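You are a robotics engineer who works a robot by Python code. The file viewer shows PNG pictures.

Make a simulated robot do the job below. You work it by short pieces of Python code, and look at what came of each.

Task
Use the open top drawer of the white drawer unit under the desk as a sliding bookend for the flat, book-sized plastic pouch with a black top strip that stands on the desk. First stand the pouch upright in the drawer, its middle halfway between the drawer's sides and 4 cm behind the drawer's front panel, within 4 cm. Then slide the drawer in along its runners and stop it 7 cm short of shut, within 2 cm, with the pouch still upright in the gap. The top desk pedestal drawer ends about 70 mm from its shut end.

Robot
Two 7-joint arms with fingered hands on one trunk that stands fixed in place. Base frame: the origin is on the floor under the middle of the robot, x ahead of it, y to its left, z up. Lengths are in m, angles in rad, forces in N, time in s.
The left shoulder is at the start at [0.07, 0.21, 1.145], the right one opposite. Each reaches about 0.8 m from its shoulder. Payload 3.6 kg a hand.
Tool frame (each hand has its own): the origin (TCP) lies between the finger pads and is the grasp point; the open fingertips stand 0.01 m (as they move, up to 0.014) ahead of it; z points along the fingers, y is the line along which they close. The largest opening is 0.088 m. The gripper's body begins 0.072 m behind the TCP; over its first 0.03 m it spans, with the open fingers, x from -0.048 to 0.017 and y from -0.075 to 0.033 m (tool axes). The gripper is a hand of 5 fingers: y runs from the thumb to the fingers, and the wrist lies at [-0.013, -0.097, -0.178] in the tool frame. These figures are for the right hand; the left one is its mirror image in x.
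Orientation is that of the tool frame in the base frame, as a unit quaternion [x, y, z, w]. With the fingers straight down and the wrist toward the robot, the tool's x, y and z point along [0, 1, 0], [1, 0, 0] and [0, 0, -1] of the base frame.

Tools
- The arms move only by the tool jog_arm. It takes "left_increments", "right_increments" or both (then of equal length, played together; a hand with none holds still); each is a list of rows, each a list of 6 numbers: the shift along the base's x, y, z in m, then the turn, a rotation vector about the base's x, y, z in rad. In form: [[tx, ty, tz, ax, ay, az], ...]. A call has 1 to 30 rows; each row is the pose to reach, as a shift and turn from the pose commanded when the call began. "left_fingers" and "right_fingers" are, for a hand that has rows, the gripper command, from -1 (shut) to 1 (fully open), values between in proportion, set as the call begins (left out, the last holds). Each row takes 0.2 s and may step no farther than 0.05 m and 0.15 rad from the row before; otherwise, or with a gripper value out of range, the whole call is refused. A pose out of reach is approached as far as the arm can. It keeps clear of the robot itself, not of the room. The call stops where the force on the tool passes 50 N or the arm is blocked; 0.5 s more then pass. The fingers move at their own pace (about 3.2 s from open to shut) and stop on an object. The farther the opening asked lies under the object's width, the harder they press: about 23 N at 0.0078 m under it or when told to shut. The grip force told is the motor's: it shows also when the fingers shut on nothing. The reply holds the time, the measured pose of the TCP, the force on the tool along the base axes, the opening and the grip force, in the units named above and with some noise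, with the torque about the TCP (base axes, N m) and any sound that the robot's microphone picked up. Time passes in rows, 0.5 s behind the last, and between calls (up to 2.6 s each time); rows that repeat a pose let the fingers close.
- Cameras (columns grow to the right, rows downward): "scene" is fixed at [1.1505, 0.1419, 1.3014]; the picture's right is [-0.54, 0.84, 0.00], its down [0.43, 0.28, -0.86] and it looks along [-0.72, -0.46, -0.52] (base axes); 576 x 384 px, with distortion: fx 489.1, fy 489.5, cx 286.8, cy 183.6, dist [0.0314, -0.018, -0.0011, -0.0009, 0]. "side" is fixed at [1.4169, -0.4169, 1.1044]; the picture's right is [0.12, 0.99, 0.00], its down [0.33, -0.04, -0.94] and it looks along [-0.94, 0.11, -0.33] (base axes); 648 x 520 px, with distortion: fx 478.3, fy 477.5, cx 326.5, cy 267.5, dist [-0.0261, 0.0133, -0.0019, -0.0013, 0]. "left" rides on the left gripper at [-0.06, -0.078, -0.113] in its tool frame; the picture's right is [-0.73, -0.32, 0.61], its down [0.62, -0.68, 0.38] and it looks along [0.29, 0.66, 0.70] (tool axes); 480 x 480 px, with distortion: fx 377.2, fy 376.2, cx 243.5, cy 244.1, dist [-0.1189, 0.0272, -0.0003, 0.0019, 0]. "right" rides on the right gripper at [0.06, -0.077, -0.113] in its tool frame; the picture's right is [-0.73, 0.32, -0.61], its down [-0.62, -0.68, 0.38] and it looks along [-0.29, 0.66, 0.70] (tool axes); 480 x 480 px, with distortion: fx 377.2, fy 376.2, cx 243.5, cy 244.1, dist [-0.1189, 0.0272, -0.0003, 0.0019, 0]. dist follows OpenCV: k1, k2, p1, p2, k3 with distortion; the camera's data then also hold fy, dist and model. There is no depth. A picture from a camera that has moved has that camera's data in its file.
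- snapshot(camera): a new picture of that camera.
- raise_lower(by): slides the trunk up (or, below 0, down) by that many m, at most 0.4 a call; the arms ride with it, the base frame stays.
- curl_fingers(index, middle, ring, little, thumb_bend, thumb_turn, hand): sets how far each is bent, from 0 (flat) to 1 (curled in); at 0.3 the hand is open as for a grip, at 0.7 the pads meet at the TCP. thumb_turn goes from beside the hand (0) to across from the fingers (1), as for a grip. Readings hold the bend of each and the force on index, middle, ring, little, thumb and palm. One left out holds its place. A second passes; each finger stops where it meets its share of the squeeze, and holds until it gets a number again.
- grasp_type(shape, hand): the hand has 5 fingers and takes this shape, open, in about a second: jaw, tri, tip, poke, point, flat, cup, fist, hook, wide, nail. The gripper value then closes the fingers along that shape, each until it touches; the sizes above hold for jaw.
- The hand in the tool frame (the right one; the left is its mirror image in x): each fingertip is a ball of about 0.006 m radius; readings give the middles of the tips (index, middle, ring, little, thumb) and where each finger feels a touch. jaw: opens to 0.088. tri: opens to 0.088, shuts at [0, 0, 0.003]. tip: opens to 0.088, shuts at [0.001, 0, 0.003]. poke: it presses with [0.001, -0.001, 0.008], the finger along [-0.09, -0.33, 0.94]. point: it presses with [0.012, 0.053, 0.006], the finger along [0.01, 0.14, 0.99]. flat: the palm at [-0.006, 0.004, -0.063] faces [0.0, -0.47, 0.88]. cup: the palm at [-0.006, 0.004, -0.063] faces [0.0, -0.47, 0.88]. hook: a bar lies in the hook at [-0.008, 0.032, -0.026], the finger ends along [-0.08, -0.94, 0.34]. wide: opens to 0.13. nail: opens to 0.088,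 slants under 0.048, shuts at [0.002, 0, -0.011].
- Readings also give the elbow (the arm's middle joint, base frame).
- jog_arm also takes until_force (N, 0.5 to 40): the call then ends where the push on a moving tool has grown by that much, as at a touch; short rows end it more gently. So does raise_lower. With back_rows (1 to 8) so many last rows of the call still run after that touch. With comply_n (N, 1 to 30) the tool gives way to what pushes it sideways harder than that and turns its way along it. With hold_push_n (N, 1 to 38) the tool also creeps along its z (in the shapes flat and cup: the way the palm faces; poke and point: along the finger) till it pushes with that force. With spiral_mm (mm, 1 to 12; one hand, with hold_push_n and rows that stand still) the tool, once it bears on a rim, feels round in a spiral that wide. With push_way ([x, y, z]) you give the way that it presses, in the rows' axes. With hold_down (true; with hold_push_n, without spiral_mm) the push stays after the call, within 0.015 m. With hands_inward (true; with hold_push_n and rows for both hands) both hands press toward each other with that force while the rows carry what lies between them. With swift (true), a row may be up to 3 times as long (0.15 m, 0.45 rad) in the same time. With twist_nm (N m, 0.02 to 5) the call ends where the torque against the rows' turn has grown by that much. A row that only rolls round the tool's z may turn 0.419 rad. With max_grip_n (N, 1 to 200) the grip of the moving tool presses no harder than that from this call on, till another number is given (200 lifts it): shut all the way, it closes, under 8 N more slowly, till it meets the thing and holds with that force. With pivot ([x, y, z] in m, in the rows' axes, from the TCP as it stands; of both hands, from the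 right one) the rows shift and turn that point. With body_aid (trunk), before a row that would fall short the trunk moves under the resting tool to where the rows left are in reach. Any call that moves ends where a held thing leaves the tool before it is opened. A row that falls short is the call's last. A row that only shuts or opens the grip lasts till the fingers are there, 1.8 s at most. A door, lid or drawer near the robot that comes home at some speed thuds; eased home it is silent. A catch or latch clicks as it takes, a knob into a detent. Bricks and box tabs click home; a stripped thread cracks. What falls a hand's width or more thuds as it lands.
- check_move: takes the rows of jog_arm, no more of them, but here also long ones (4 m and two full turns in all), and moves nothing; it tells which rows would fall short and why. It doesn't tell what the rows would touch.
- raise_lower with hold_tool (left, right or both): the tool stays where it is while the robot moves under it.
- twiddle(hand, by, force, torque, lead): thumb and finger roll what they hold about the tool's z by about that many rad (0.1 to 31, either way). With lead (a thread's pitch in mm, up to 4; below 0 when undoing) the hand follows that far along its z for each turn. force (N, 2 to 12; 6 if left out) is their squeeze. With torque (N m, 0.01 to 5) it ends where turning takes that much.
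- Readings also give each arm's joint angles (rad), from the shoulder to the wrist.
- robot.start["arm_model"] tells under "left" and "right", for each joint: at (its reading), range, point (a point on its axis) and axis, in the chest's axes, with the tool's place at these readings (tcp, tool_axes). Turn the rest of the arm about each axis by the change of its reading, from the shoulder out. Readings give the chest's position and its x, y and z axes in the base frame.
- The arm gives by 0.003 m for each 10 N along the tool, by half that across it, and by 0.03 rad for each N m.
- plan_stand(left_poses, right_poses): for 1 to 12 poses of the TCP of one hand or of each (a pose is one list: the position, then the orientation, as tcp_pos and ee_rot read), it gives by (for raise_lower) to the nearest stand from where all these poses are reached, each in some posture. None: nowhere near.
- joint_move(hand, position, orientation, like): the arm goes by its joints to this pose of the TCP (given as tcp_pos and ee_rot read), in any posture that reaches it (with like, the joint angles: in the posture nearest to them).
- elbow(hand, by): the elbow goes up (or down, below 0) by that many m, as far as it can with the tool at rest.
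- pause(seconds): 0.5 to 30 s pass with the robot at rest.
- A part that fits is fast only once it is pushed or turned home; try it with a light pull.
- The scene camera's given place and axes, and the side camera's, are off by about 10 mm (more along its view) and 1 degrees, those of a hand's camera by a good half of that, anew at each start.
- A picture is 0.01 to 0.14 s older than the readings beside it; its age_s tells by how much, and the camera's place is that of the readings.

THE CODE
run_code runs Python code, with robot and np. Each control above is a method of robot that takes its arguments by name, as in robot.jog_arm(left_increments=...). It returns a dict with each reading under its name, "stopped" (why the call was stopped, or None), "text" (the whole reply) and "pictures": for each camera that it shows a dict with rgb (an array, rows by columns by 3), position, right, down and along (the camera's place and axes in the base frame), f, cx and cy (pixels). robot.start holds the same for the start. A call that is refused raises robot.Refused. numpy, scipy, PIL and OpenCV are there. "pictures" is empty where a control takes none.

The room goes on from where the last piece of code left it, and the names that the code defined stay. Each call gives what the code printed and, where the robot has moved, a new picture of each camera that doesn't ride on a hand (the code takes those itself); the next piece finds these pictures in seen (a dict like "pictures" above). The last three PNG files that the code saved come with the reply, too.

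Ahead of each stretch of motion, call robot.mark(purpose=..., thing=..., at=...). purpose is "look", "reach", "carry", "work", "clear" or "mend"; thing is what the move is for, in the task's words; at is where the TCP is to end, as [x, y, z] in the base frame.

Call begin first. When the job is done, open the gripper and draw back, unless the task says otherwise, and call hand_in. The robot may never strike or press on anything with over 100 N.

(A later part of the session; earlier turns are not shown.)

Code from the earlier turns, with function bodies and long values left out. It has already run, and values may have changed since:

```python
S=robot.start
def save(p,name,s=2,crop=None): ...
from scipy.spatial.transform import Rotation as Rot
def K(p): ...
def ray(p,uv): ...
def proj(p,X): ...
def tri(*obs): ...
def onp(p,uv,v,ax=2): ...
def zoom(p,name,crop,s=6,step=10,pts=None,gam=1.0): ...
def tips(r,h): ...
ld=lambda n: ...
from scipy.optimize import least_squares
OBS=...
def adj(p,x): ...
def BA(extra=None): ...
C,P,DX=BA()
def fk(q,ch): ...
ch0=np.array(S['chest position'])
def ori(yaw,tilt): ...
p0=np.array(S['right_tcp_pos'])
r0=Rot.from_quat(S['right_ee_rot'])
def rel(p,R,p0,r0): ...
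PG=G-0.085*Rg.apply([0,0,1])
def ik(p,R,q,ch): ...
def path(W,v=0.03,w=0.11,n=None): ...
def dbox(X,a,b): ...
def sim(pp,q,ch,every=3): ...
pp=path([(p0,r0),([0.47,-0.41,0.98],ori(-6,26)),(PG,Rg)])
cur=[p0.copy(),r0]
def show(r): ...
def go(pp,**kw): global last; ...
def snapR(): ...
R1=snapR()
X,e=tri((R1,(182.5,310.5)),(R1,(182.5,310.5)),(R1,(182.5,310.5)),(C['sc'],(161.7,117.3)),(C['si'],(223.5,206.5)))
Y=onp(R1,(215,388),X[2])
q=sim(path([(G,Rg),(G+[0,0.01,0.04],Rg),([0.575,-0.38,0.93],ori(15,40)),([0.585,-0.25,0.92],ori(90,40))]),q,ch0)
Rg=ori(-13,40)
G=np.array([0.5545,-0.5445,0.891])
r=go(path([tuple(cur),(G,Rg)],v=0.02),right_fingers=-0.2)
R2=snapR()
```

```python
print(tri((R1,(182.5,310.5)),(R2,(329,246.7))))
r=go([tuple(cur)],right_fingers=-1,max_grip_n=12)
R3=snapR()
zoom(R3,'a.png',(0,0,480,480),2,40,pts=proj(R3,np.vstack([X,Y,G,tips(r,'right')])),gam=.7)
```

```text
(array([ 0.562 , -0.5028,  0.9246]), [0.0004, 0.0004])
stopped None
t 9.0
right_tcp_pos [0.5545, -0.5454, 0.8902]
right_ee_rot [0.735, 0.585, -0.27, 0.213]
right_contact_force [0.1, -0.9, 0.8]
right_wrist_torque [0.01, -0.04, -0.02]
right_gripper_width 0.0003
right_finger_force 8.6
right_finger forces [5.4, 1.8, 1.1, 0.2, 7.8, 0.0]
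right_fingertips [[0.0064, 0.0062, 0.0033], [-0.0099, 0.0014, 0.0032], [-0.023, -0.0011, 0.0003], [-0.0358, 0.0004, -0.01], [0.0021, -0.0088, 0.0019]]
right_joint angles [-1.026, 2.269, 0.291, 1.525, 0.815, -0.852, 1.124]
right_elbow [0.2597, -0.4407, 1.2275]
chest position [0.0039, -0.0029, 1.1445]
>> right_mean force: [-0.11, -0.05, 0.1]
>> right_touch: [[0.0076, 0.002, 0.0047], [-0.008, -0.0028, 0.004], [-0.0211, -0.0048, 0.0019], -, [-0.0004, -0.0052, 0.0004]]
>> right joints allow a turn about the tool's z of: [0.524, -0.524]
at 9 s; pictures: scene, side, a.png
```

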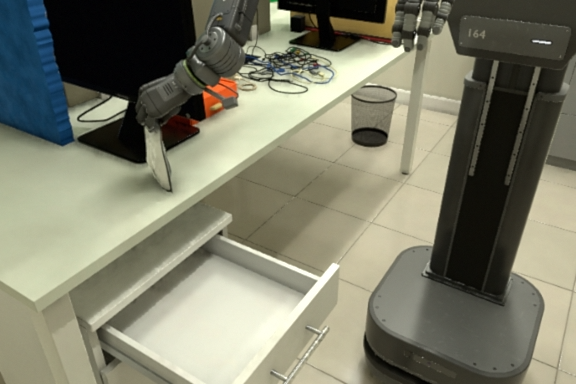

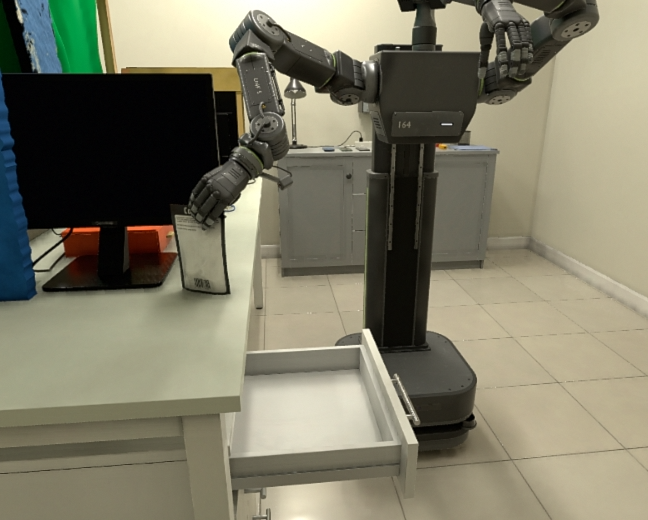

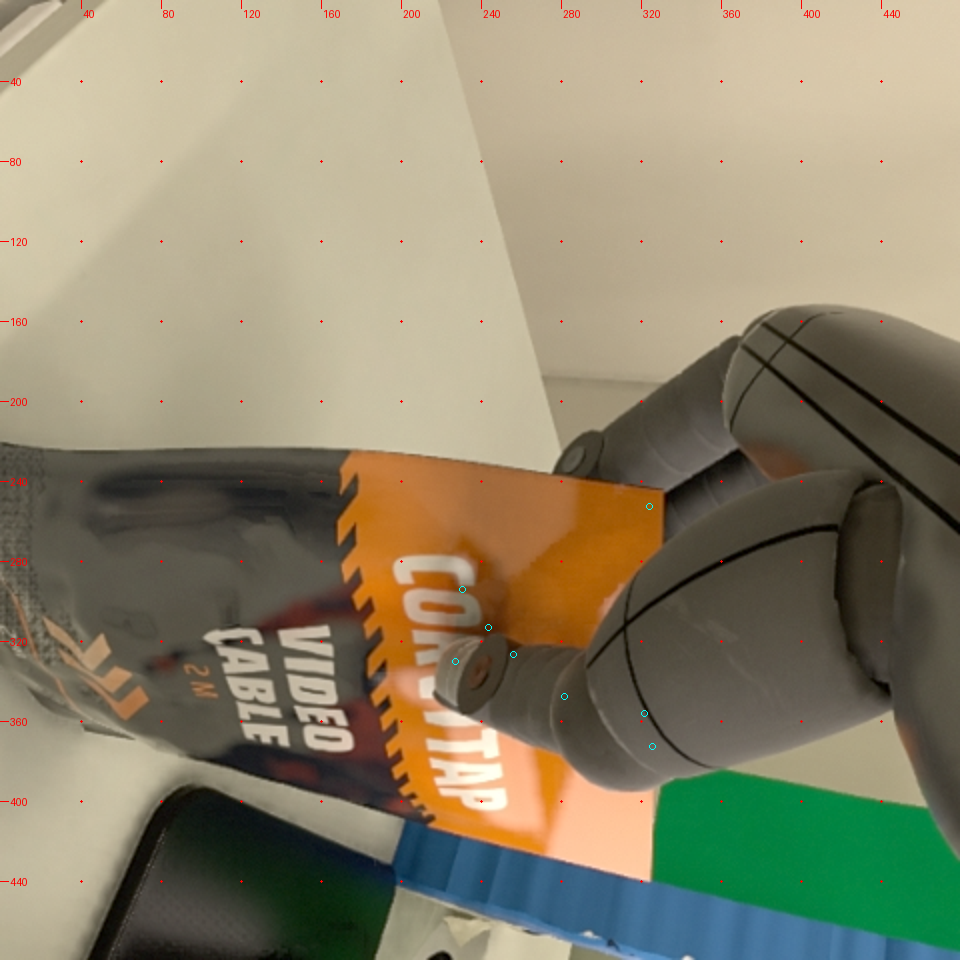

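```python
def fixed(): return adj(robot.snapshot(camera='scene')['pictures']['scene'],DX[0]),adj(robot.snapshot(camera='side')['pictures']['side'],DX[1])
sc3,si3=fixed()
zoom(sc3,'a.png',(110,85,215,205),9,10,gam=.6)
zoom(si3,'b.png',(150,190,260,310),9,10,gam=.6)
a=onp(R3,(331,244.5),0.9246);b=onp(R3,(325,440),0.9246);print(a,b,np.linalg.norm(a-b),np.degrees(np.arctan2((a-b)[0],(a-b)[1])))
pc=path([tuple(cur),(G+[0,0.002,0.03],Rg),([0.572,-0.40,0.93],ori(15,40)),([0.585,-0.26,0.92],ori(100,40))],v=0.022,w=0.10);print(len(pc))
print(robot.check_move(right_increments=[rel(p,R,*cur) for p,R in pc])['text'])
q=sim(pc,r['right_joint angles'],ch0)
```

```text
[ 0.5643 -0.5039  0.9246] [ 0.5245 -0.6207  0.9246] 0.12339481350526856 18.816719253742118
26
every row is in reach
right fingertips at the last pose, as now bent (base frame): [[0.581, -0.254, 0.913], [0.593, -0.257, 0.923], [0.602, -0.257, 0.934], [0.606, -0.255, 0.95], [0.586, -0.268, 0.916]]
0 [ 0.554 -0.544  0.899] e0.00 [-1.02  2.27  0.29  1.51  0.84 -0.84  1.1 ] elb [ 0.26 -0.44  1.23] mon 0.081 desk 0.216 cam 0.131
3 [ 0.556 -0.529  0.925] e0.00 [-0.93  2.27  0.28  1.58  0.87 -0.87  1.05] elb [ 0.25 -0.44  1.25] mon 0.089 desk 0.242 cam 0.142
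6 [ 0.565 -0.454  0.929] e0.00 [-0.89  2.3   0.32  1.76  0.74 -0.86  1.07] elb [ 0.25 -0.43  1.26] mon 0.120 desk 0.253 cam 0.190
9 [ 0.573 -0.392  0.93 ] e0.00 [-0.88  2.31  0.35  1.87  0.6  -0.78  1.04] elb [ 0.25 -0.43  1.26] mon 0.136 desk 0.271 cam 0.221
12 [ 0.577 -0.353  0.93 ] e0.00 [-0.87  2.28  0.36  1.92  0.47 -0.63  0.97] elb [ 0.25 -0.44  1.26] mon 0.137 desk 0.285 cam 0.228
15 [ 0.58  -0.317  0.929] e0.00 [-0.87  2.26  0.37  1.92  0.35 -0.43  0.89] elb [ 0.24 -0.44  1.25] mon 0.134 desk 0.297 cam 0.227
18 [ 0.583 -0.288  0.928] e0.00 [-0.9   2.24  0.39  1.87  0.23 -0.16  0.79] elb [ 0.24 -0.44  1.25] mon 0.125 desk 0.305 cam 0.215
21 [ 0.584 -0.268  0.924] e0.00 [-0.97  2.23  0.45  1.74  0.13  0.17  0.68] elb [ 0.25 -0.45  1.23] mon 0.110 desk 0.306 cam 0.194
24 [ 0.585 -0.26   0.921] e0.00 [-1.06  2.24  0.53  1.58  0.07  0.49  0.55] elb [ 0.26 -0.44  1.22] mon 0.098 desk 0.301 cam 0.174
25 [ 0.585 -0.26   0.92 ] e0.00 [-1.07  2.24  0.54  1.56  0.07  0.53  0.54] elb [ 0.26 -0.44  1.22] mon 0.097 desk 0.300 cam 0.172
at 9 s; pictures: scene, side, a.png, b.png
```

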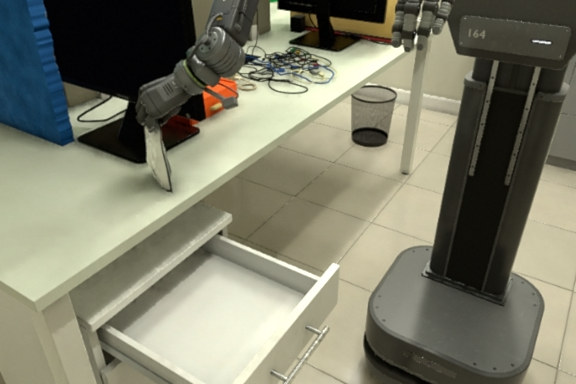

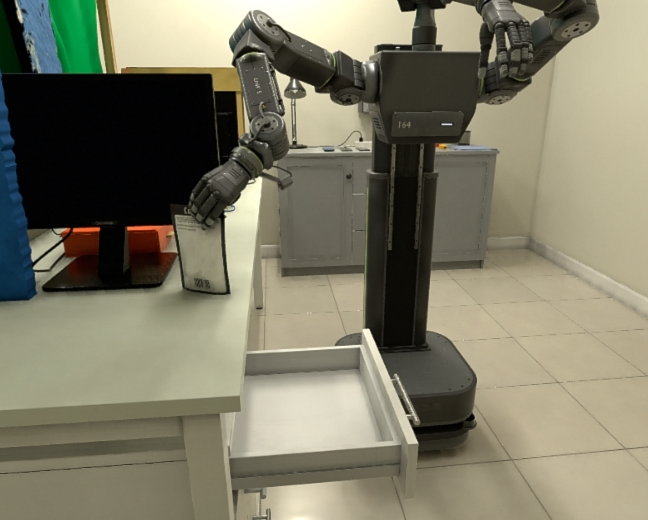

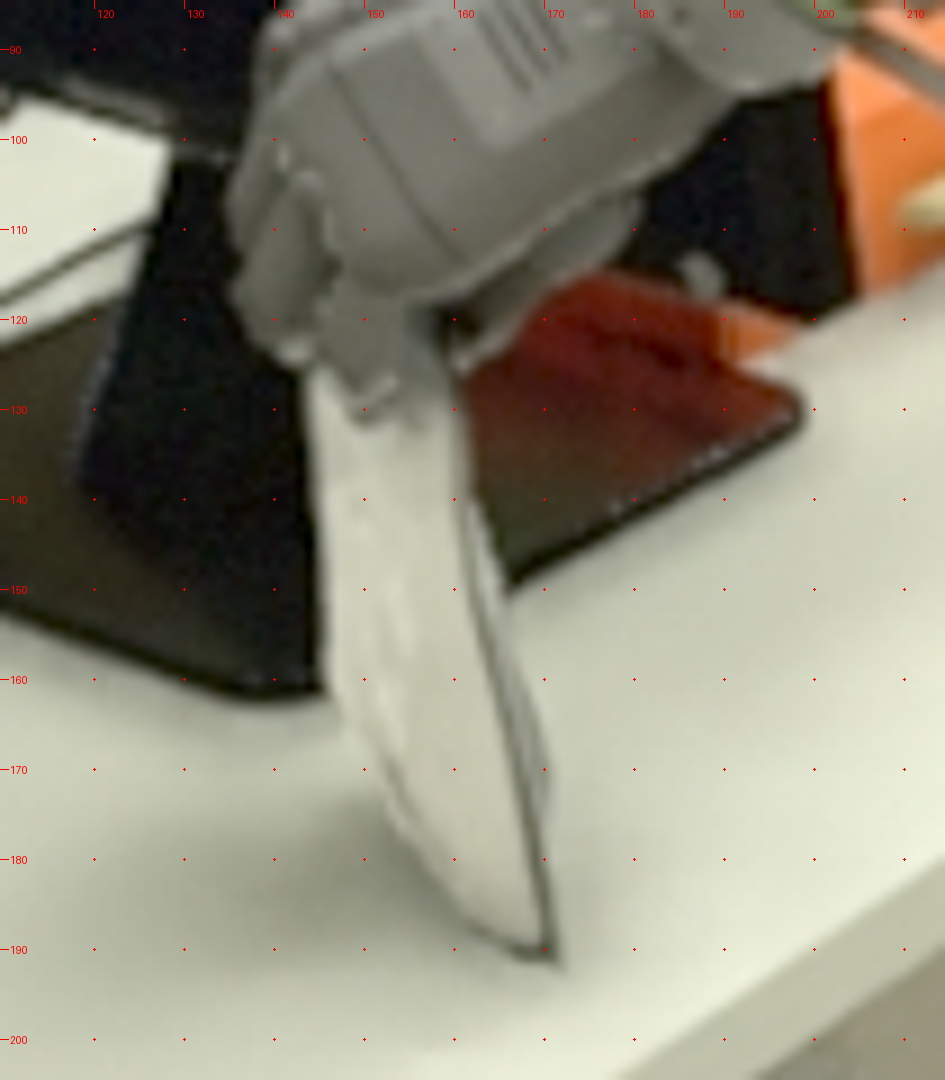

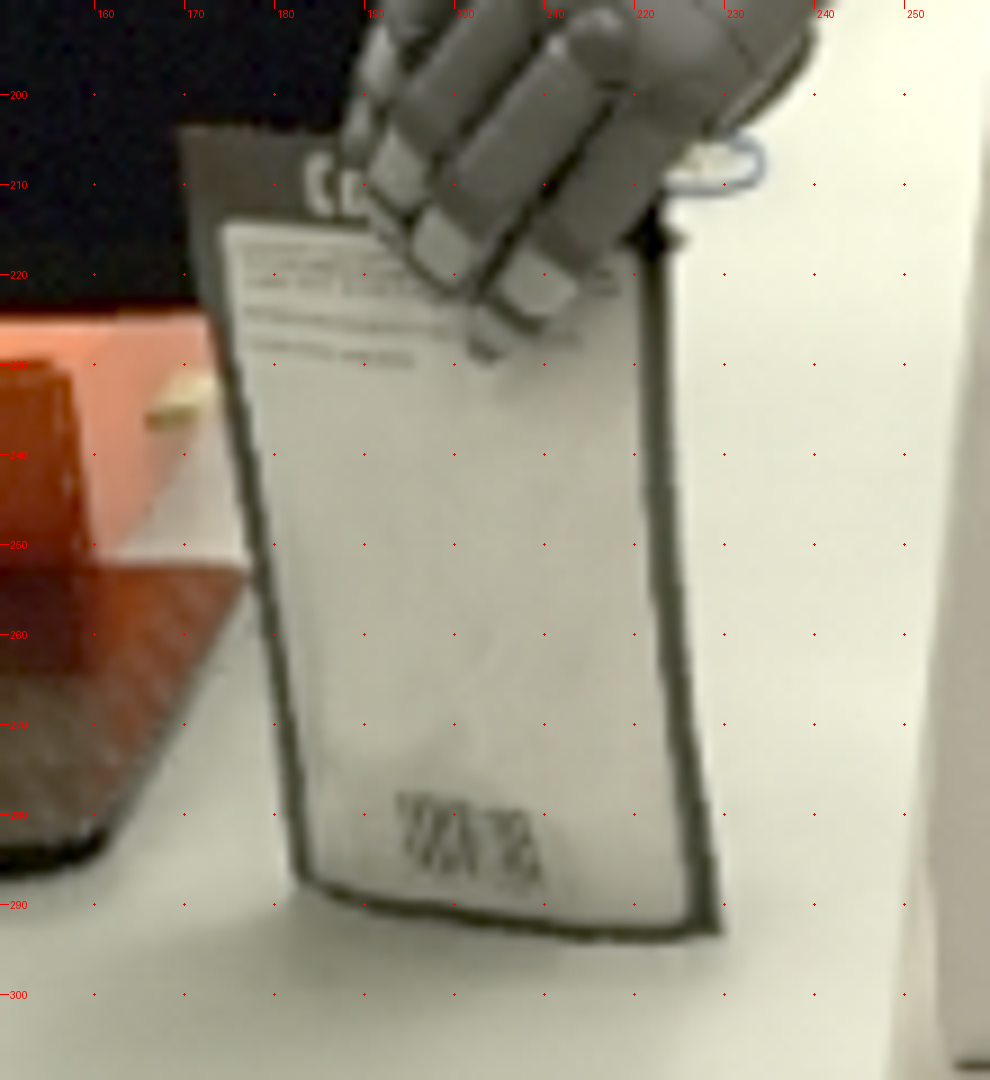

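```python
robot.mark(purpose='carry',thing='plastic pouch with a black top strip',at=[0.583,-0.252,0.628])
r=go(path([tuple(cur),(G+[0,0.002,0.02],Rg),(G+[0.003,0.02,0.037],Rg)],v=0.015))
R4=snapR();sc4,si4=adj(r['pictures']['scene'],DX[0]) if 'scene' in r['pictures'] else None,None
sc4,si4=fixed()
zoom(sc4,'a.png',(110,75,215,195),9,10,gam=.6)
zoom(si4,'b.png',(150,170,260,300),8,10,gam=.6)
zoom(R4,'c.png',(0,160,480,480),3,40,gam=.7)
```

```text
stopped None
t 11.0
right_tcp_pos [0.5573, -0.5232, 0.926]
right_ee_rot [0.735, 0.584, -0.27, 0.213]
right_contact_force [0.4, -0.6, -0.8]
right_wrist_torque [-0.05, 0.0, 0.03]
right_gripper_width 0.001
right_finger_force 12.3
right_finger forces [7.8, 1.9, 1.0, 1.2, 11.6, 0.1]
right_fingertips [[0.0048, 0.0059, 0.003], [-0.0099, 0.0014, 0.0032], [-0.023, -0.0011, 0.0003], [-0.0358, 0.0004, -0.01], [0.0011, -0.0076, 0.002]]
right_joint angles [-0.92, 2.286, 0.29, 1.593, 0.89, -0.918, 1.065]
right_elbow [0.2526, -0.4349, 1.2486]
chest position [0.004, -0.003, 1.1445]
>> right_touch: [[0.0057, 0.0028, 0.002], [-0.0093, -0.0031, 0.0018], [-0.0213, -0.0038, 0.0], [-0.0337, -0.0043, -0.0093], [-0.001, -0.0045, 0.0012]]
>> right joints allow a turn about the tool's z of: [0.873, -1.396]
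at 11 s; pictures: scene, side, a.png, b.png, c.png
```

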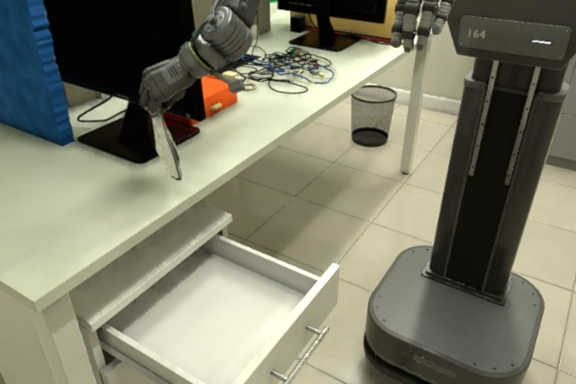

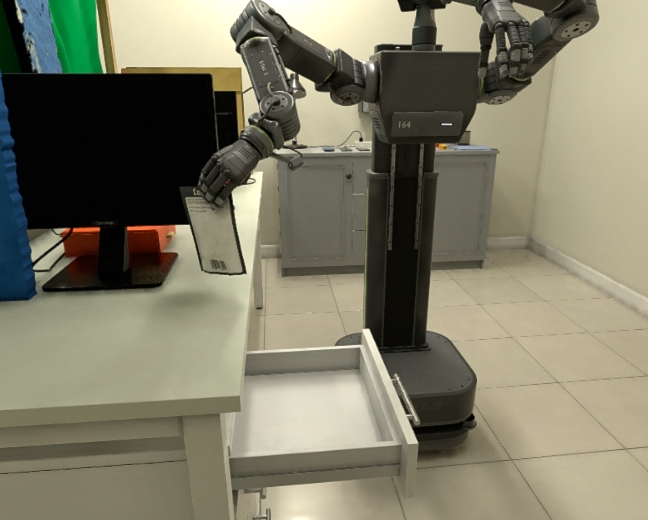

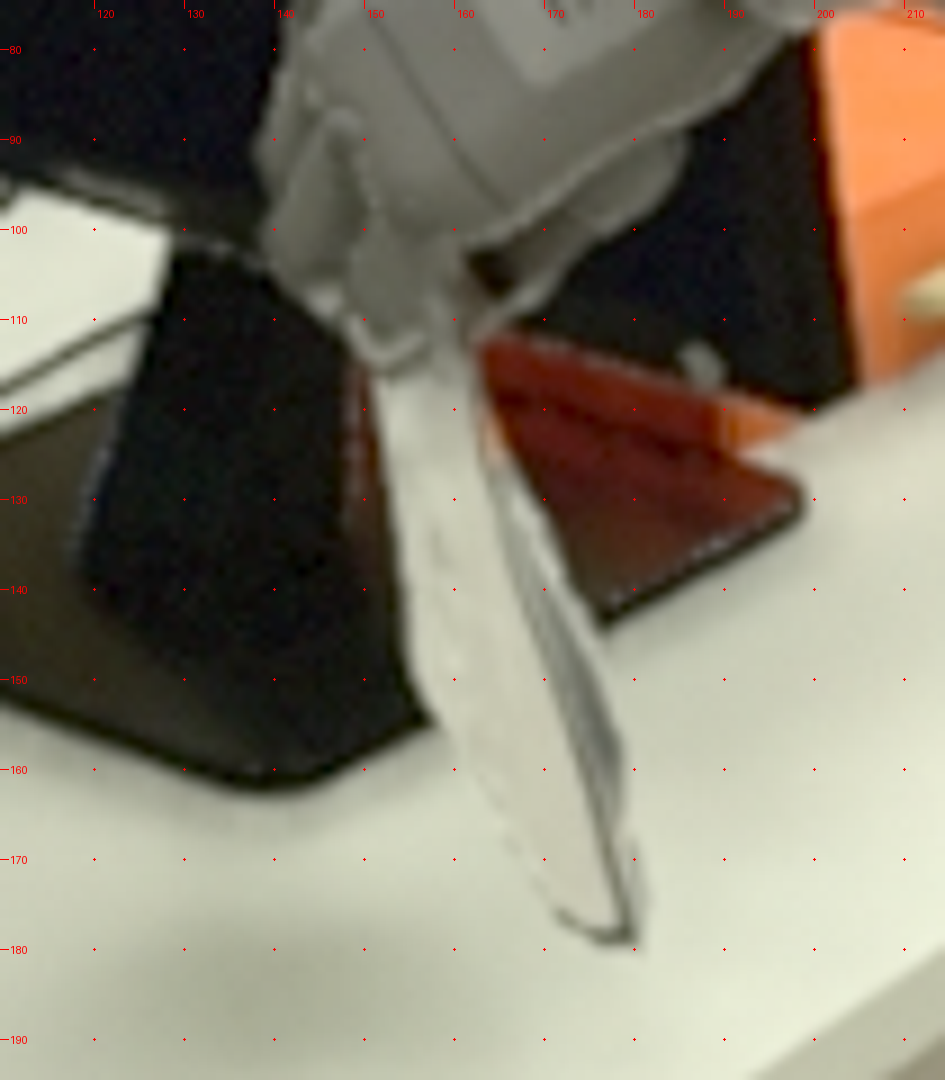

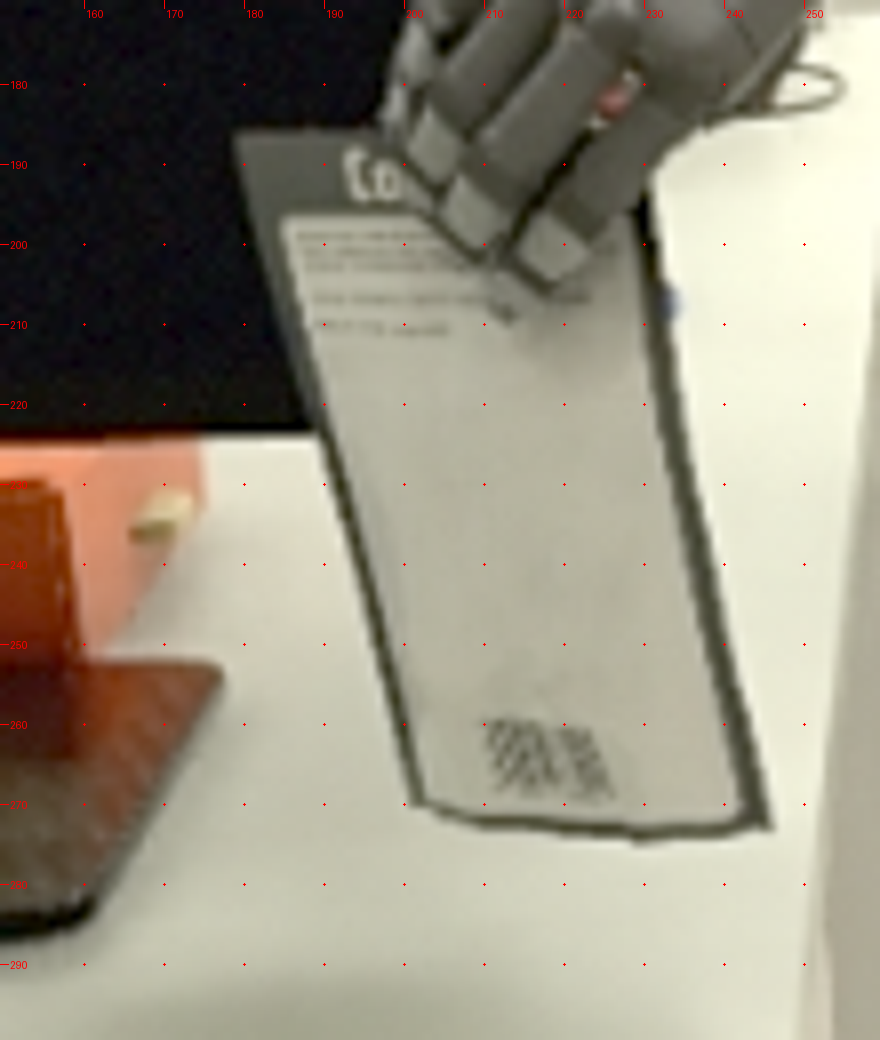

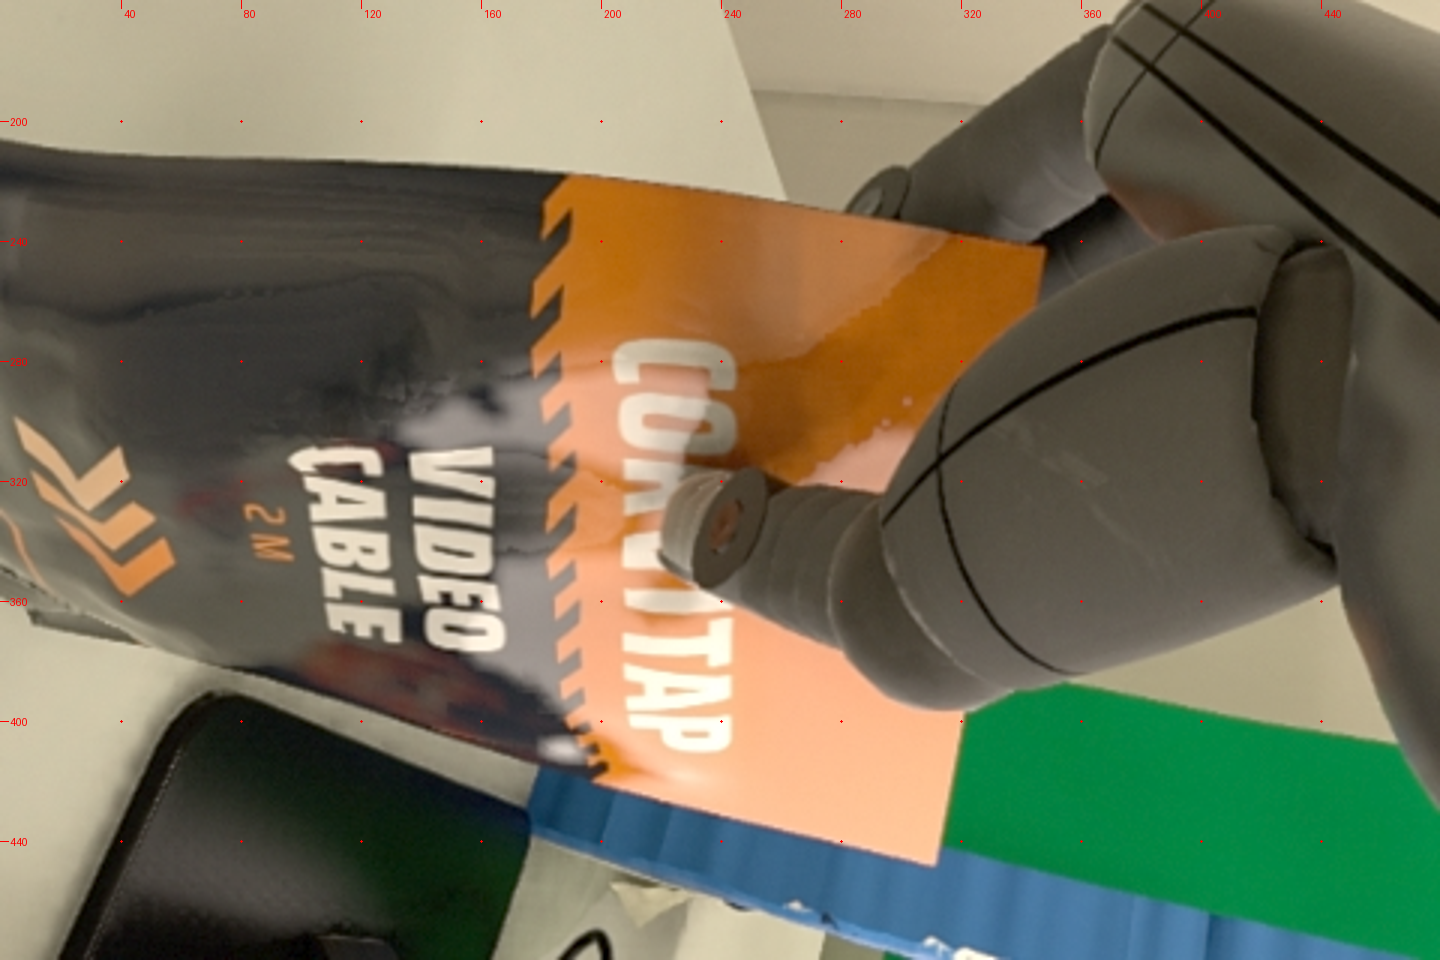

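```python
M={'pt+':tri((R1,(182.5,310.5)),(R2,(329,246.7)))[0],'or+':tri((R1,(96,286.5)),(R2,(176,223)))[0],
 'V':tri((R1,(102,336)),(R2,(172,300.5)))[0],'Cc':tri((R1,(62.5,338)),(R2,(112.5,306)))[0],'chev':tri((R1,(50,357)),(R2,(89.5,332)))[0],
 'pt-':P['pt-'],'pl-':P['pl-'],'pb+':P['pb+'],'pb-':onp(C['si'],(177,291),0.539,0)}
for k in M: print(k,M[k])
c0=np.array([0.551,-0.560,0.7526])
Rp0=Rot.from_euler('z',-12.5,degrees=True)   # pouch frame: x normal (back face), y along width, z up; origin bottom centre
ML={k:Rp0.inv().apply(M[k]-c0) for k in M}
def fitp(obs,t0,R_0):
    def f(x):
        R=Rot.from_rotvec(x[3:])*R_0
        return np.concatenate([(proj(c,R.apply(ML[k])+x[:3])[0]-uv)/s for c,k,uv,s in obs])
    s=least_squares(f,np.r_[t0,0,0,0],loss='soft_l1');print('res',s.fun.round(1));R=Rot.from_rotvec(s.x[3:])*R_0
    print('bottom',s.x[:3].round(4),'axes',R.as_matrix().T.round(3));return s.x[:3],R
HO=[('pt+',(348,242)),('or+',(189.5,217.5)),('V',(163.5,308.5)),('Cc',(95.5,313)),('chev',(57.5,346.5)),('pt-',(311.5,448))]
tp,Rp=fitp([(R4,k,uv,2.5 if k!='pt-' else 5) for k,uv in HO]+[(si4,'pt-',(178.5,185.7),.7),(si4,'pl-',(184.5,196.3),.7),(si4,'pb+',(246.2,273.3),.7),(si4,'pb-',(200.8,270),.7),(sc4,'pb+',(180.3,179.5),.7)],c0+[0,.02,.04],Rp0)
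Rt=Rot.from_quat(r['right_ee_rot']);pt=np.array(r['right_tcp_pos'])
Rin=Rt.inv()*Rp;tin=Rt.inv().apply(tp-pt)
Rpl=Rot.from_euler('z',90,degrees=True)*Rin.inv();PL=np.array([0.597,-0.253,0.490])-Rpl.apply(tin)
print(PL,Rpl.as_matrix().T.round(3),'wrist',PL+Rpl.apply([-.013,-.097,-.178]),'cam',PL+Rpl.apply([.06,-.077,-.113]))
pc=path([tuple(cur),([0.572,-0.39,0.93],ori(15,40)),([PL[0],PL[1]-0.01,0.93],Rpl)],v=0.025,w=0.10);print(len(pc))
print(robot.check_move(right_increments=[rel(p,R,*cur) for p,R in pc])['text'])
q=sim(pc,r['right_joint angles'],ch0)
q=sim([(PL,Rpl)],q,ch0+[0,0,-.28])
```

```text
pt+ [ 0.562  -0.5028  0.9246]
or+ [ 0.5648 -0.503   0.8741]
V [ 0.5501 -0.5362  0.8642]
Cc [ 0.543  -0.5371  0.8381]
chev [ 0.5335 -0.5556  0.818 ]
pt- [ 0.53854468 -0.61405762  0.92327093]
pl- [ 0.54045151 -0.60641813  0.9036738 ]
pb+ [ 0.56433926 -0.51063809  0.75409279]
pb- [ 0.539  -0.6104  0.7556]
res [ 0.1  0.4 -0.1 -0.3  0.5 -0.  -0.1 -0.5  0.3  0.3 -0.8  0.2  0.2  0.4
  0.2  0.1 -0.6 -0.4 -0.4 -0.5  1.   1. ]
bottom [ 0.5383 -0.5199  0.7896] axes [[ 0.893 -0.44  -0.096]
 [ 0.447  0.891  0.081]
 [ 0.05  -0.115  0.992]]
[ 0.58035588 -0.24763697  0.62659892] [[-0.687 -0.112 -0.718]
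 [-0.234  0.97   0.072]
 [ 0.688  0.217 -0.692]] wrist [ 0.4894404  -0.37893498  0.75212664] cam [ 0.47935719 -0.35357714  0.65616149]
24
every row is in reach
right fingertips at the last pose, as now bent (base frame): [[0.577, -0.251, 0.924], [0.588, -0.254, 0.934], [0.596, -0.255, 0.946], [0.598, -0.255, 0.962], [0.583, -0.264, 0.926]]
0 [ 0.558 -0.516  0.928] e0.00 [-0.93  2.29  0.3   1.6   0.89 -0.9   1.06] elb [ 0.25 -0.43  1.25] mon 0.098 desk 0.246 cam 0.155
3 [ 0.566 -0.449  0.929] e0.00 [-0.9   2.32  0.33  1.76  0.77 -0.89  1.09] elb [ 0.26 -0.43  1.26] mon 0.125 desk 0.255 cam 0.199
6 [ 0.572 -0.388  0.93 ] e0.00 [-0.89  2.33  0.36  1.88  0.62 -0.81  1.07] elb [ 0.26 -0.43  1.26] mon 0.141 desk 0.273 cam 0.229
9 [ 0.575 -0.349  0.93 ] e0.00 [-0.87  2.28  0.36  1.94  0.46 -0.66  1.  ] elb [ 0.25 -0.44  1.26] mon 0.139 desk 0.287 cam 0.234
12 [ 0.577 -0.315  0.93 ] e0.00 [-0.88  2.23  0.38  1.95  0.3  -0.46  0.91] elb [ 0.24 -0.45  1.25] mon 0.132 desk 0.298 cam 0.229
15 [ 0.579 -0.287  0.93 ] e0.00 [-0.92  2.17  0.44  1.91  0.14 -0.2   0.82] elb [ 0.23 -0.46  1.23] mon 0.120 desk 0.305 cam 0.216
18 [ 0.58  -0.267  0.93 ] e0.00 [-1.02  2.11  0.56  1.8   0.02  0.12  0.7 ] elb [ 0.23 -0.47  1.21] mon 0.104 desk 0.307 cam 0.195
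21 [ 0.58  -0.258  0.93 ] e0.00 [-1.15  2.1   0.69  1.63 -0.    0.47  0.52] elb [ 0.24 -0.47  1.19] mon 0.087 desk 0.301 cam 0.171
23 [ 0.58  -0.258  0.93 ] e0.00 [-1.15  2.14  0.66  1.57  0.08  0.59  0.4 ] elb [ 0.24 -0.46  1.2 ] mon 0.083 desk 0.298 cam 0.165
0 [ 0.58  -0.248  0.627] e0.01 [-1.15  2.22  0.54  1.56  0.34  0.57  0.18] elb [ 0.26 -0.44  0.92] mon 0.092 desk 0.081 cam 0.268
at 11 s; pictures: scene, side
```

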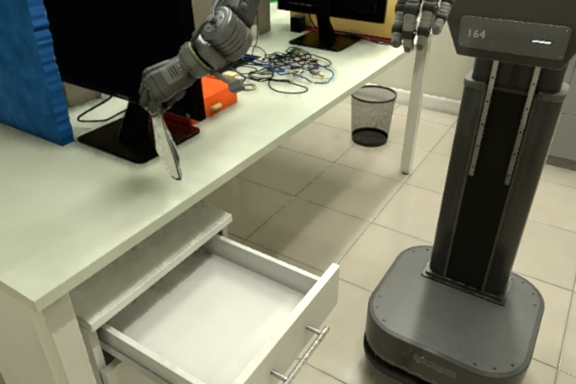

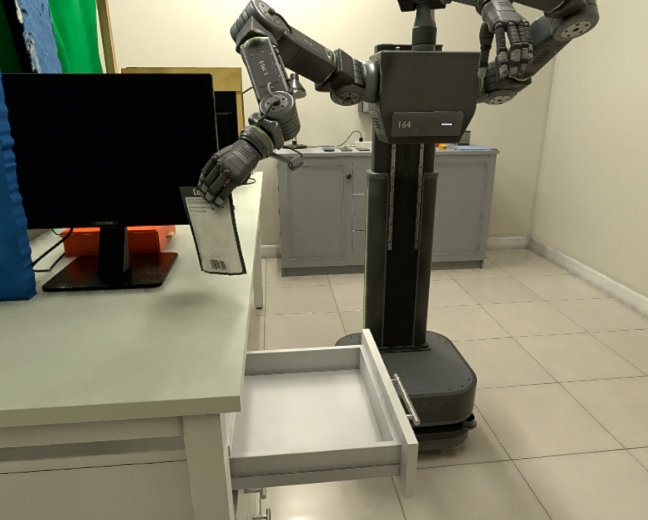

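```python
robot.mark(purpose='carry',thing='plastic pouch with a black top strip',at=PL.tolist())
r=go(pc)
def pouch(r):
    Rt=Rot.from_quat(r['right_ee_rot']);return np.array(r['right_tcp_pos'])+Rt.apply(tin),Rt*Rin
def ppts(r):
    t,R=pouch(r);return np.array([R.apply(ML[k])+t for k in ML])
R5=snapR();sc5,si5=fixed()
def zc(c,name,pts,s=7,m=25):
    u=proj(c,pts);a=np.maximum(u.min(0)-m,0).astype(int);b=(u.max(0)+m).astype(int);zoom(c,name,(a[0],a[1],b[0],b[1]),s,10,pts=u,gam=.7)
zc(sc5,'a.png',ppts(r));zc(si5,'b.png',ppts(r))
zoom(R5,'c.png',(0,0,480,480),3,40,gam=.7,pts=[uv for k,uv in HO])
```

```text
stopped None
t 16.3
right_tcp_pos [0.5797, -0.257, 0.9294]
right_ee_rot [-0.092, 0.916, 0.08, 0.382]
right_contact_force [-0.6, -0.6, -0.9]
right_wrist_torque [-0.02, -0.02, 0.02]
right_gripper_width 0.0009
right_finger_force 11.8
right_finger forces [7.2, 1.8, 1.0, 1.6, 11.7, 0.0]
right_fingertips [[0.0052, 0.0054, 0.0026], [-0.0099, 0.0014, 0.0032], [-0.023, -0.0011, 0.0003], [-0.0358, 0.0004, -0.01], [0.0003, -0.0078, 0.0019]]
right_joint angles [-1.145, 2.124, 0.668, 1.59, 0.052, 0.574, 0.429]
right_elbow [0.2406, -0.4619, 1.1945]
chest position [0.0036, -0.0017, 1.1437]
>> right_touch: [[0.006, 0.0023, 0.0025], [-0.0091, -0.0027, 0.0019], [-0.0217, -0.0037, 0.0023], [-0.0346, -0.0027, -0.0086], [-0.0013, -0.005, 0.0004]]
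>> right joints allow a turn about the tool's z of: [2.094, -3.491]
at 16 s; pictures: scene, side, a.png, b.png, c.png
```

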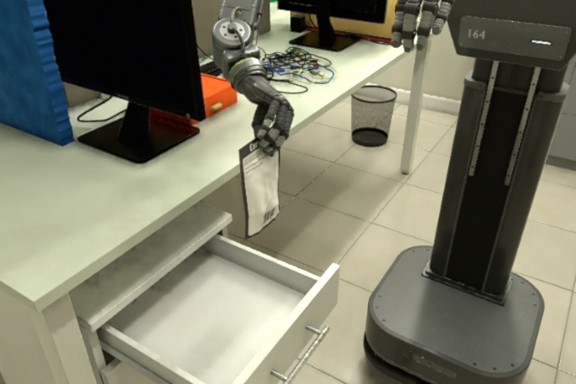

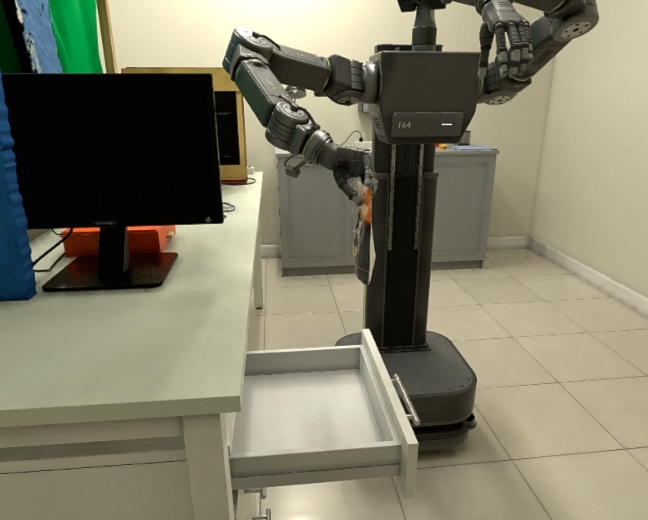

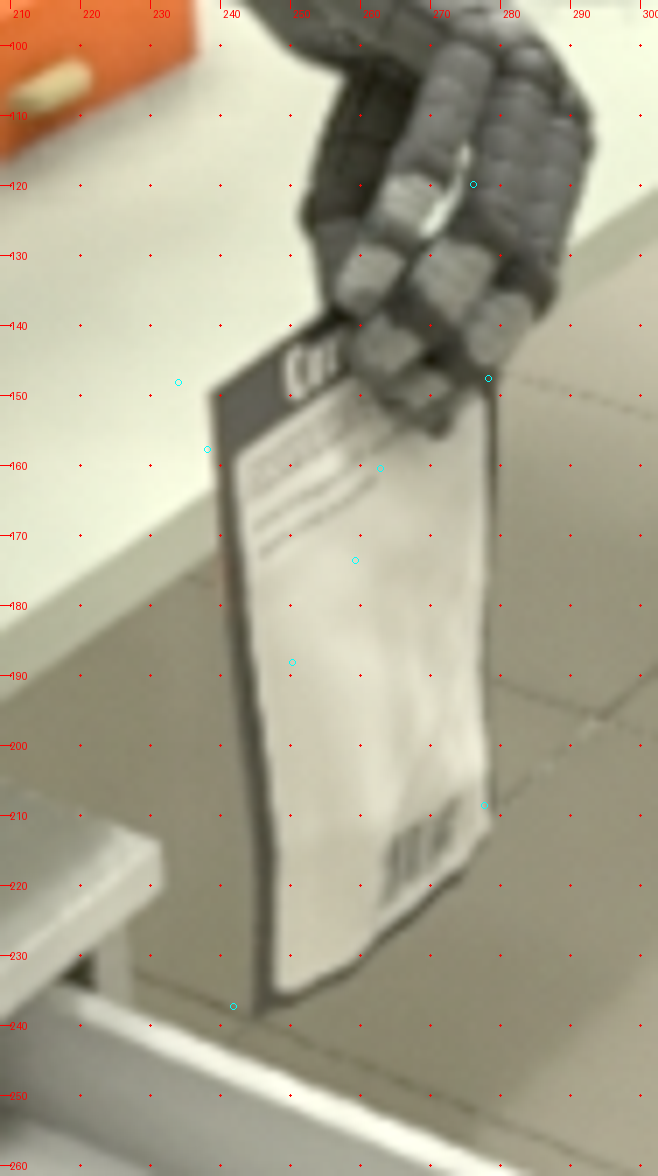

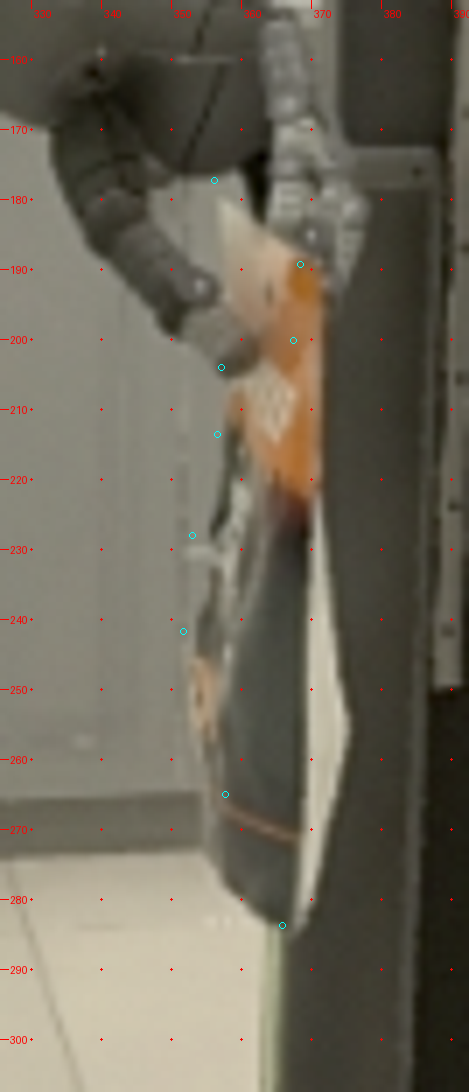

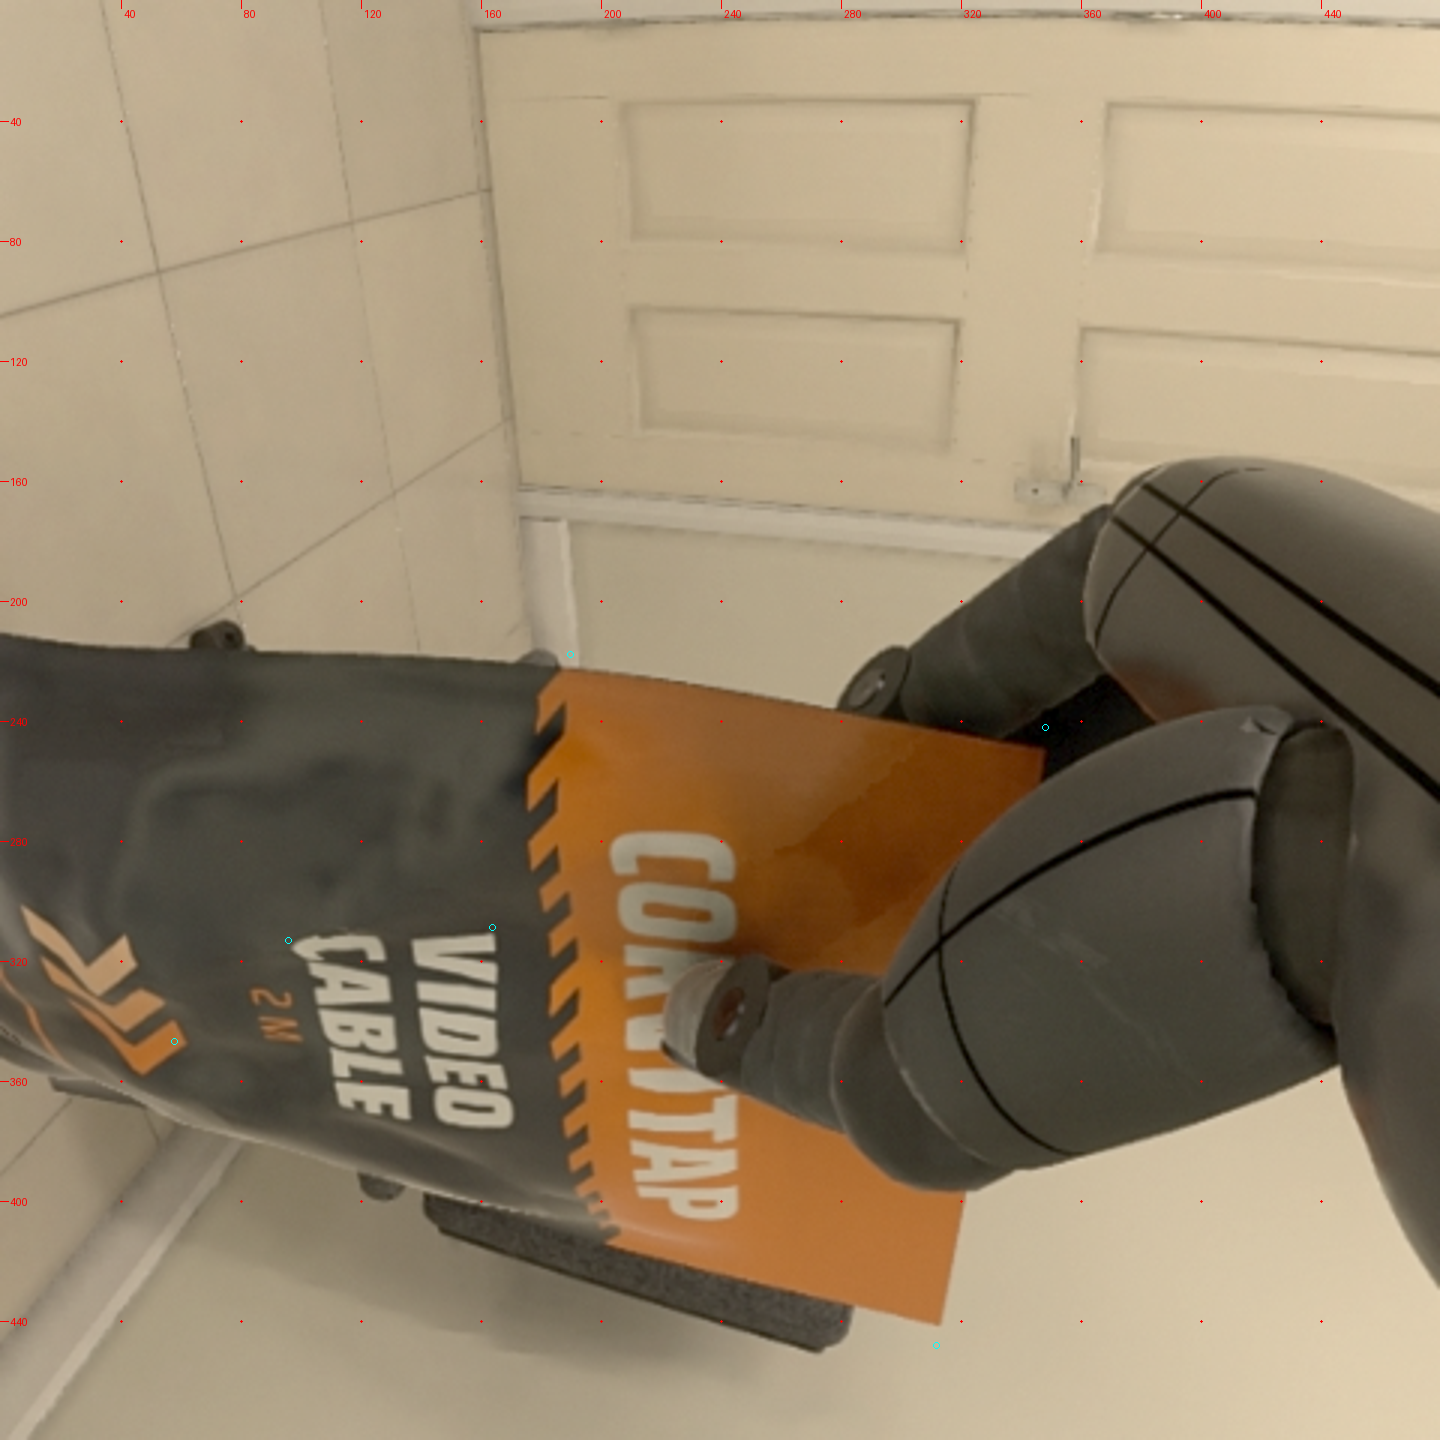

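```python
HO5=[('pt+',(347,249)),('or+',(186.5,222)),('V',(164,311)),('Cc',(97,315)),('chev',(61.5,347.7)),('pt-',(312.7,441))]
O0=[(R1,'pt+',(182.5,310.5),2),(R2,'pt+',(329,246.7),3),(R1,'or+',(96,286.5),2),(R2,'or+',(176,223),3),(R1,'V',(102,336),2),(R2,'V',(172,300.5),3),(R1,'Cc',(62.5,338),2),(R2,'Cc',(112.5,306),3),(R1,'chev',(50,357),2),(R2,'chev',(89.5,332),3),(C['si'],'pb-',(177,291),.7)]
for k in('pt+','pt-','pl-','pb+'):
    O0+=[(C[c],k,uv,.7) for c,uv in OBS[k].items()]
O4=[(R4,k,uv,2.5) for k,uv in HO]+[(si4,'pt-',(178.5,185.7),.7),(si4,'pl-',(184.5,196.3),.7),(si4,'pb+',(246.2,273.3),.7),(si4,'pb-',(200.8,270),.7),(sc4,'pb+',(180.3,179.5),.7)]
O5=[(R5,k,uv,2.5) for k,uv in HO5]+[(sc5,'pt-',(238,149.7),.7),(sc5,'pl-',(242,159),.7),(sc5,'pb-',(244.7,239),.7),(sc5,'pb+',(279.3,210.5),1),(si5,'pt-',(371.3,189.3),.7),(si5,'pb-',(367.5,285),.7),(si5,'pt+',(356.7,178.5),1)]
ks=list(ML)
def f(x):
    Q=dict(zip(ks,x[12:].reshape(-1,3)));o=[]
    for O,t,R in((O0,c0,Rp0),(O4,x[:3],Rot.from_rotvec(x[3:6])),(O5,x[6:9],Rot.from_rotvec(x[9:12]))):
        o+=[(proj(c,R.apply(Q[k])+t)[0]-uv)/s for c,k,uv,s in O]
    return np.concatenate(o)
t5,Rq5=pouch(r)
s=least_squares(f,np.r_[tp,Rp.as_rotvec(),t5,Rq5.as_rotvec(),np.array([ML[k] for k in ks]).ravel()],loss='soft_l1')
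print(s.fun.round(1));ML=dict(zip(ks,s.x[12:].reshape(-1,3)))
for k in ML: print(k,ML[k].round(4))
t5=s.x[6:9];Rq5=Rot.from_rotvec(s.x[9:12]);print(t5,Rq5.as_matrix().T.round(3))
for uv in [(375.6,255),(373,235),(371.5,222),(372,272),(352.5,247),(353,257),(354,233),(356,222),(355,273)]:
    print(uv,[Rq5.inv().apply(onp(si5,uv,x,0)-t5).round(4) for x in (0.58,0.6,0.62)])
zoom(si5,'a.png',(335,165,395,295),9,10,gam=.7)
```

```text
[ 0.2 -0.8 -0.6  0.4  0.2 -0.2 -0.4  0.4  0.2 -0.2 -0.4  0.5  0.4  0.1
 -0.1  0.5 -0.  -0.4 -0.   0.7  0.4  0.3 -0.8 -0.8  1.6 -0.6  0.   0.1
 -0.1 -0.8 -0.3  0.3  0.1 -0.  -0.3  0.4 -0.3  0.  -0.3 -0.2 -0.   0.3
 -0.1 -0.1  0.1  0.1 -0.1 -0.2  0.1  0.2 -0.4 -0.5  0.1 -0.3  0.1 -0.1
 -0.5 -0.6  0.3 -0.2  0.   1.1 -0.3 -0.1  0.3 -0.1  0.1 -0.2 -0.1 -0.3
 -0.1 -0.3 -0.8 -0.4 -1.  -0.7 -0.2 -0.1 -0.7  0.2 -1.1 -1.5  0.4  0.2
  0.9 -0.4 -0.1  0. ]
pt+ [-0.      0.0565  0.171 ]
or+ [0.003  0.0562 0.1192]
V [-0.004   0.0192  0.1086]
Cc [-0.011   0.0164  0.0819]
chev [-0.0165 -0.004   0.0612]
pt- [-0.0003 -0.0552  0.1713]
pl- [ 0.0007 -0.0469  0.1512]
pb+ [0.0026 0.0511 0.0014]
pb- [-0.0023 -0.052   0.0018]
[ 0.594788   -0.25901317  0.7916202 ] [[-0.051  0.999  0.007]
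 [-0.999 -0.051  0.007]
 [ 0.008 -0.007  1.   ]]
(375.6, 255) [array([0.0279, 0.0136, 0.0337]), array([ 0.0225, -0.0061,  0.0406]), array([ 0.0171, -0.0257,  0.0473])]
(373, 235) [array([0.0222, 0.0142, 0.0729]), array([ 0.0169, -0.0055,  0.0788]), array([ 0.0116, -0.0252,  0.0847])]
(371.5, 222) [array([0.019 , 0.0146, 0.0977]), array([ 0.0138, -0.0051,  0.103 ]), array([ 0.0086, -0.0249,  0.1083])]
(372, 272) [array([0.0216, 0.0137, 0.    ]), array([ 0.0164, -0.006 ,  0.0077]), array([ 0.0111, -0.0257,  0.0153])]
(352.5, 247) [array([-0.016 ,  0.016 ,  0.0515]), array([-0.0204, -0.0037,  0.058 ]), array([-0.0247, -0.0235,  0.0643])]
(353, 257) [array([-0.015 ,  0.0158,  0.0319]), array([-0.0193, -0.0039,  0.0388]), array([-0.0237, -0.0237,  0.0456])]
(354, 233) [array([-0.0133,  0.0161,  0.0783]), array([-0.0178, -0.0037,  0.084 ]), array([-0.0222, -0.0234,  0.0898])]
(356, 222) [array([-0.0098,  0.0161,  0.0989]), array([-0.0143, -0.0037,  0.1042]), array([-0.0187, -0.0234,  0.1095])]
(355, 273) [array([-0.011 ,  0.0154, -0.0002]), array([-0.0155, -0.0044,  0.0074]), array([-0.0199, -0.0241,  0.0151])]
at 16 s; pictures: a.png
```

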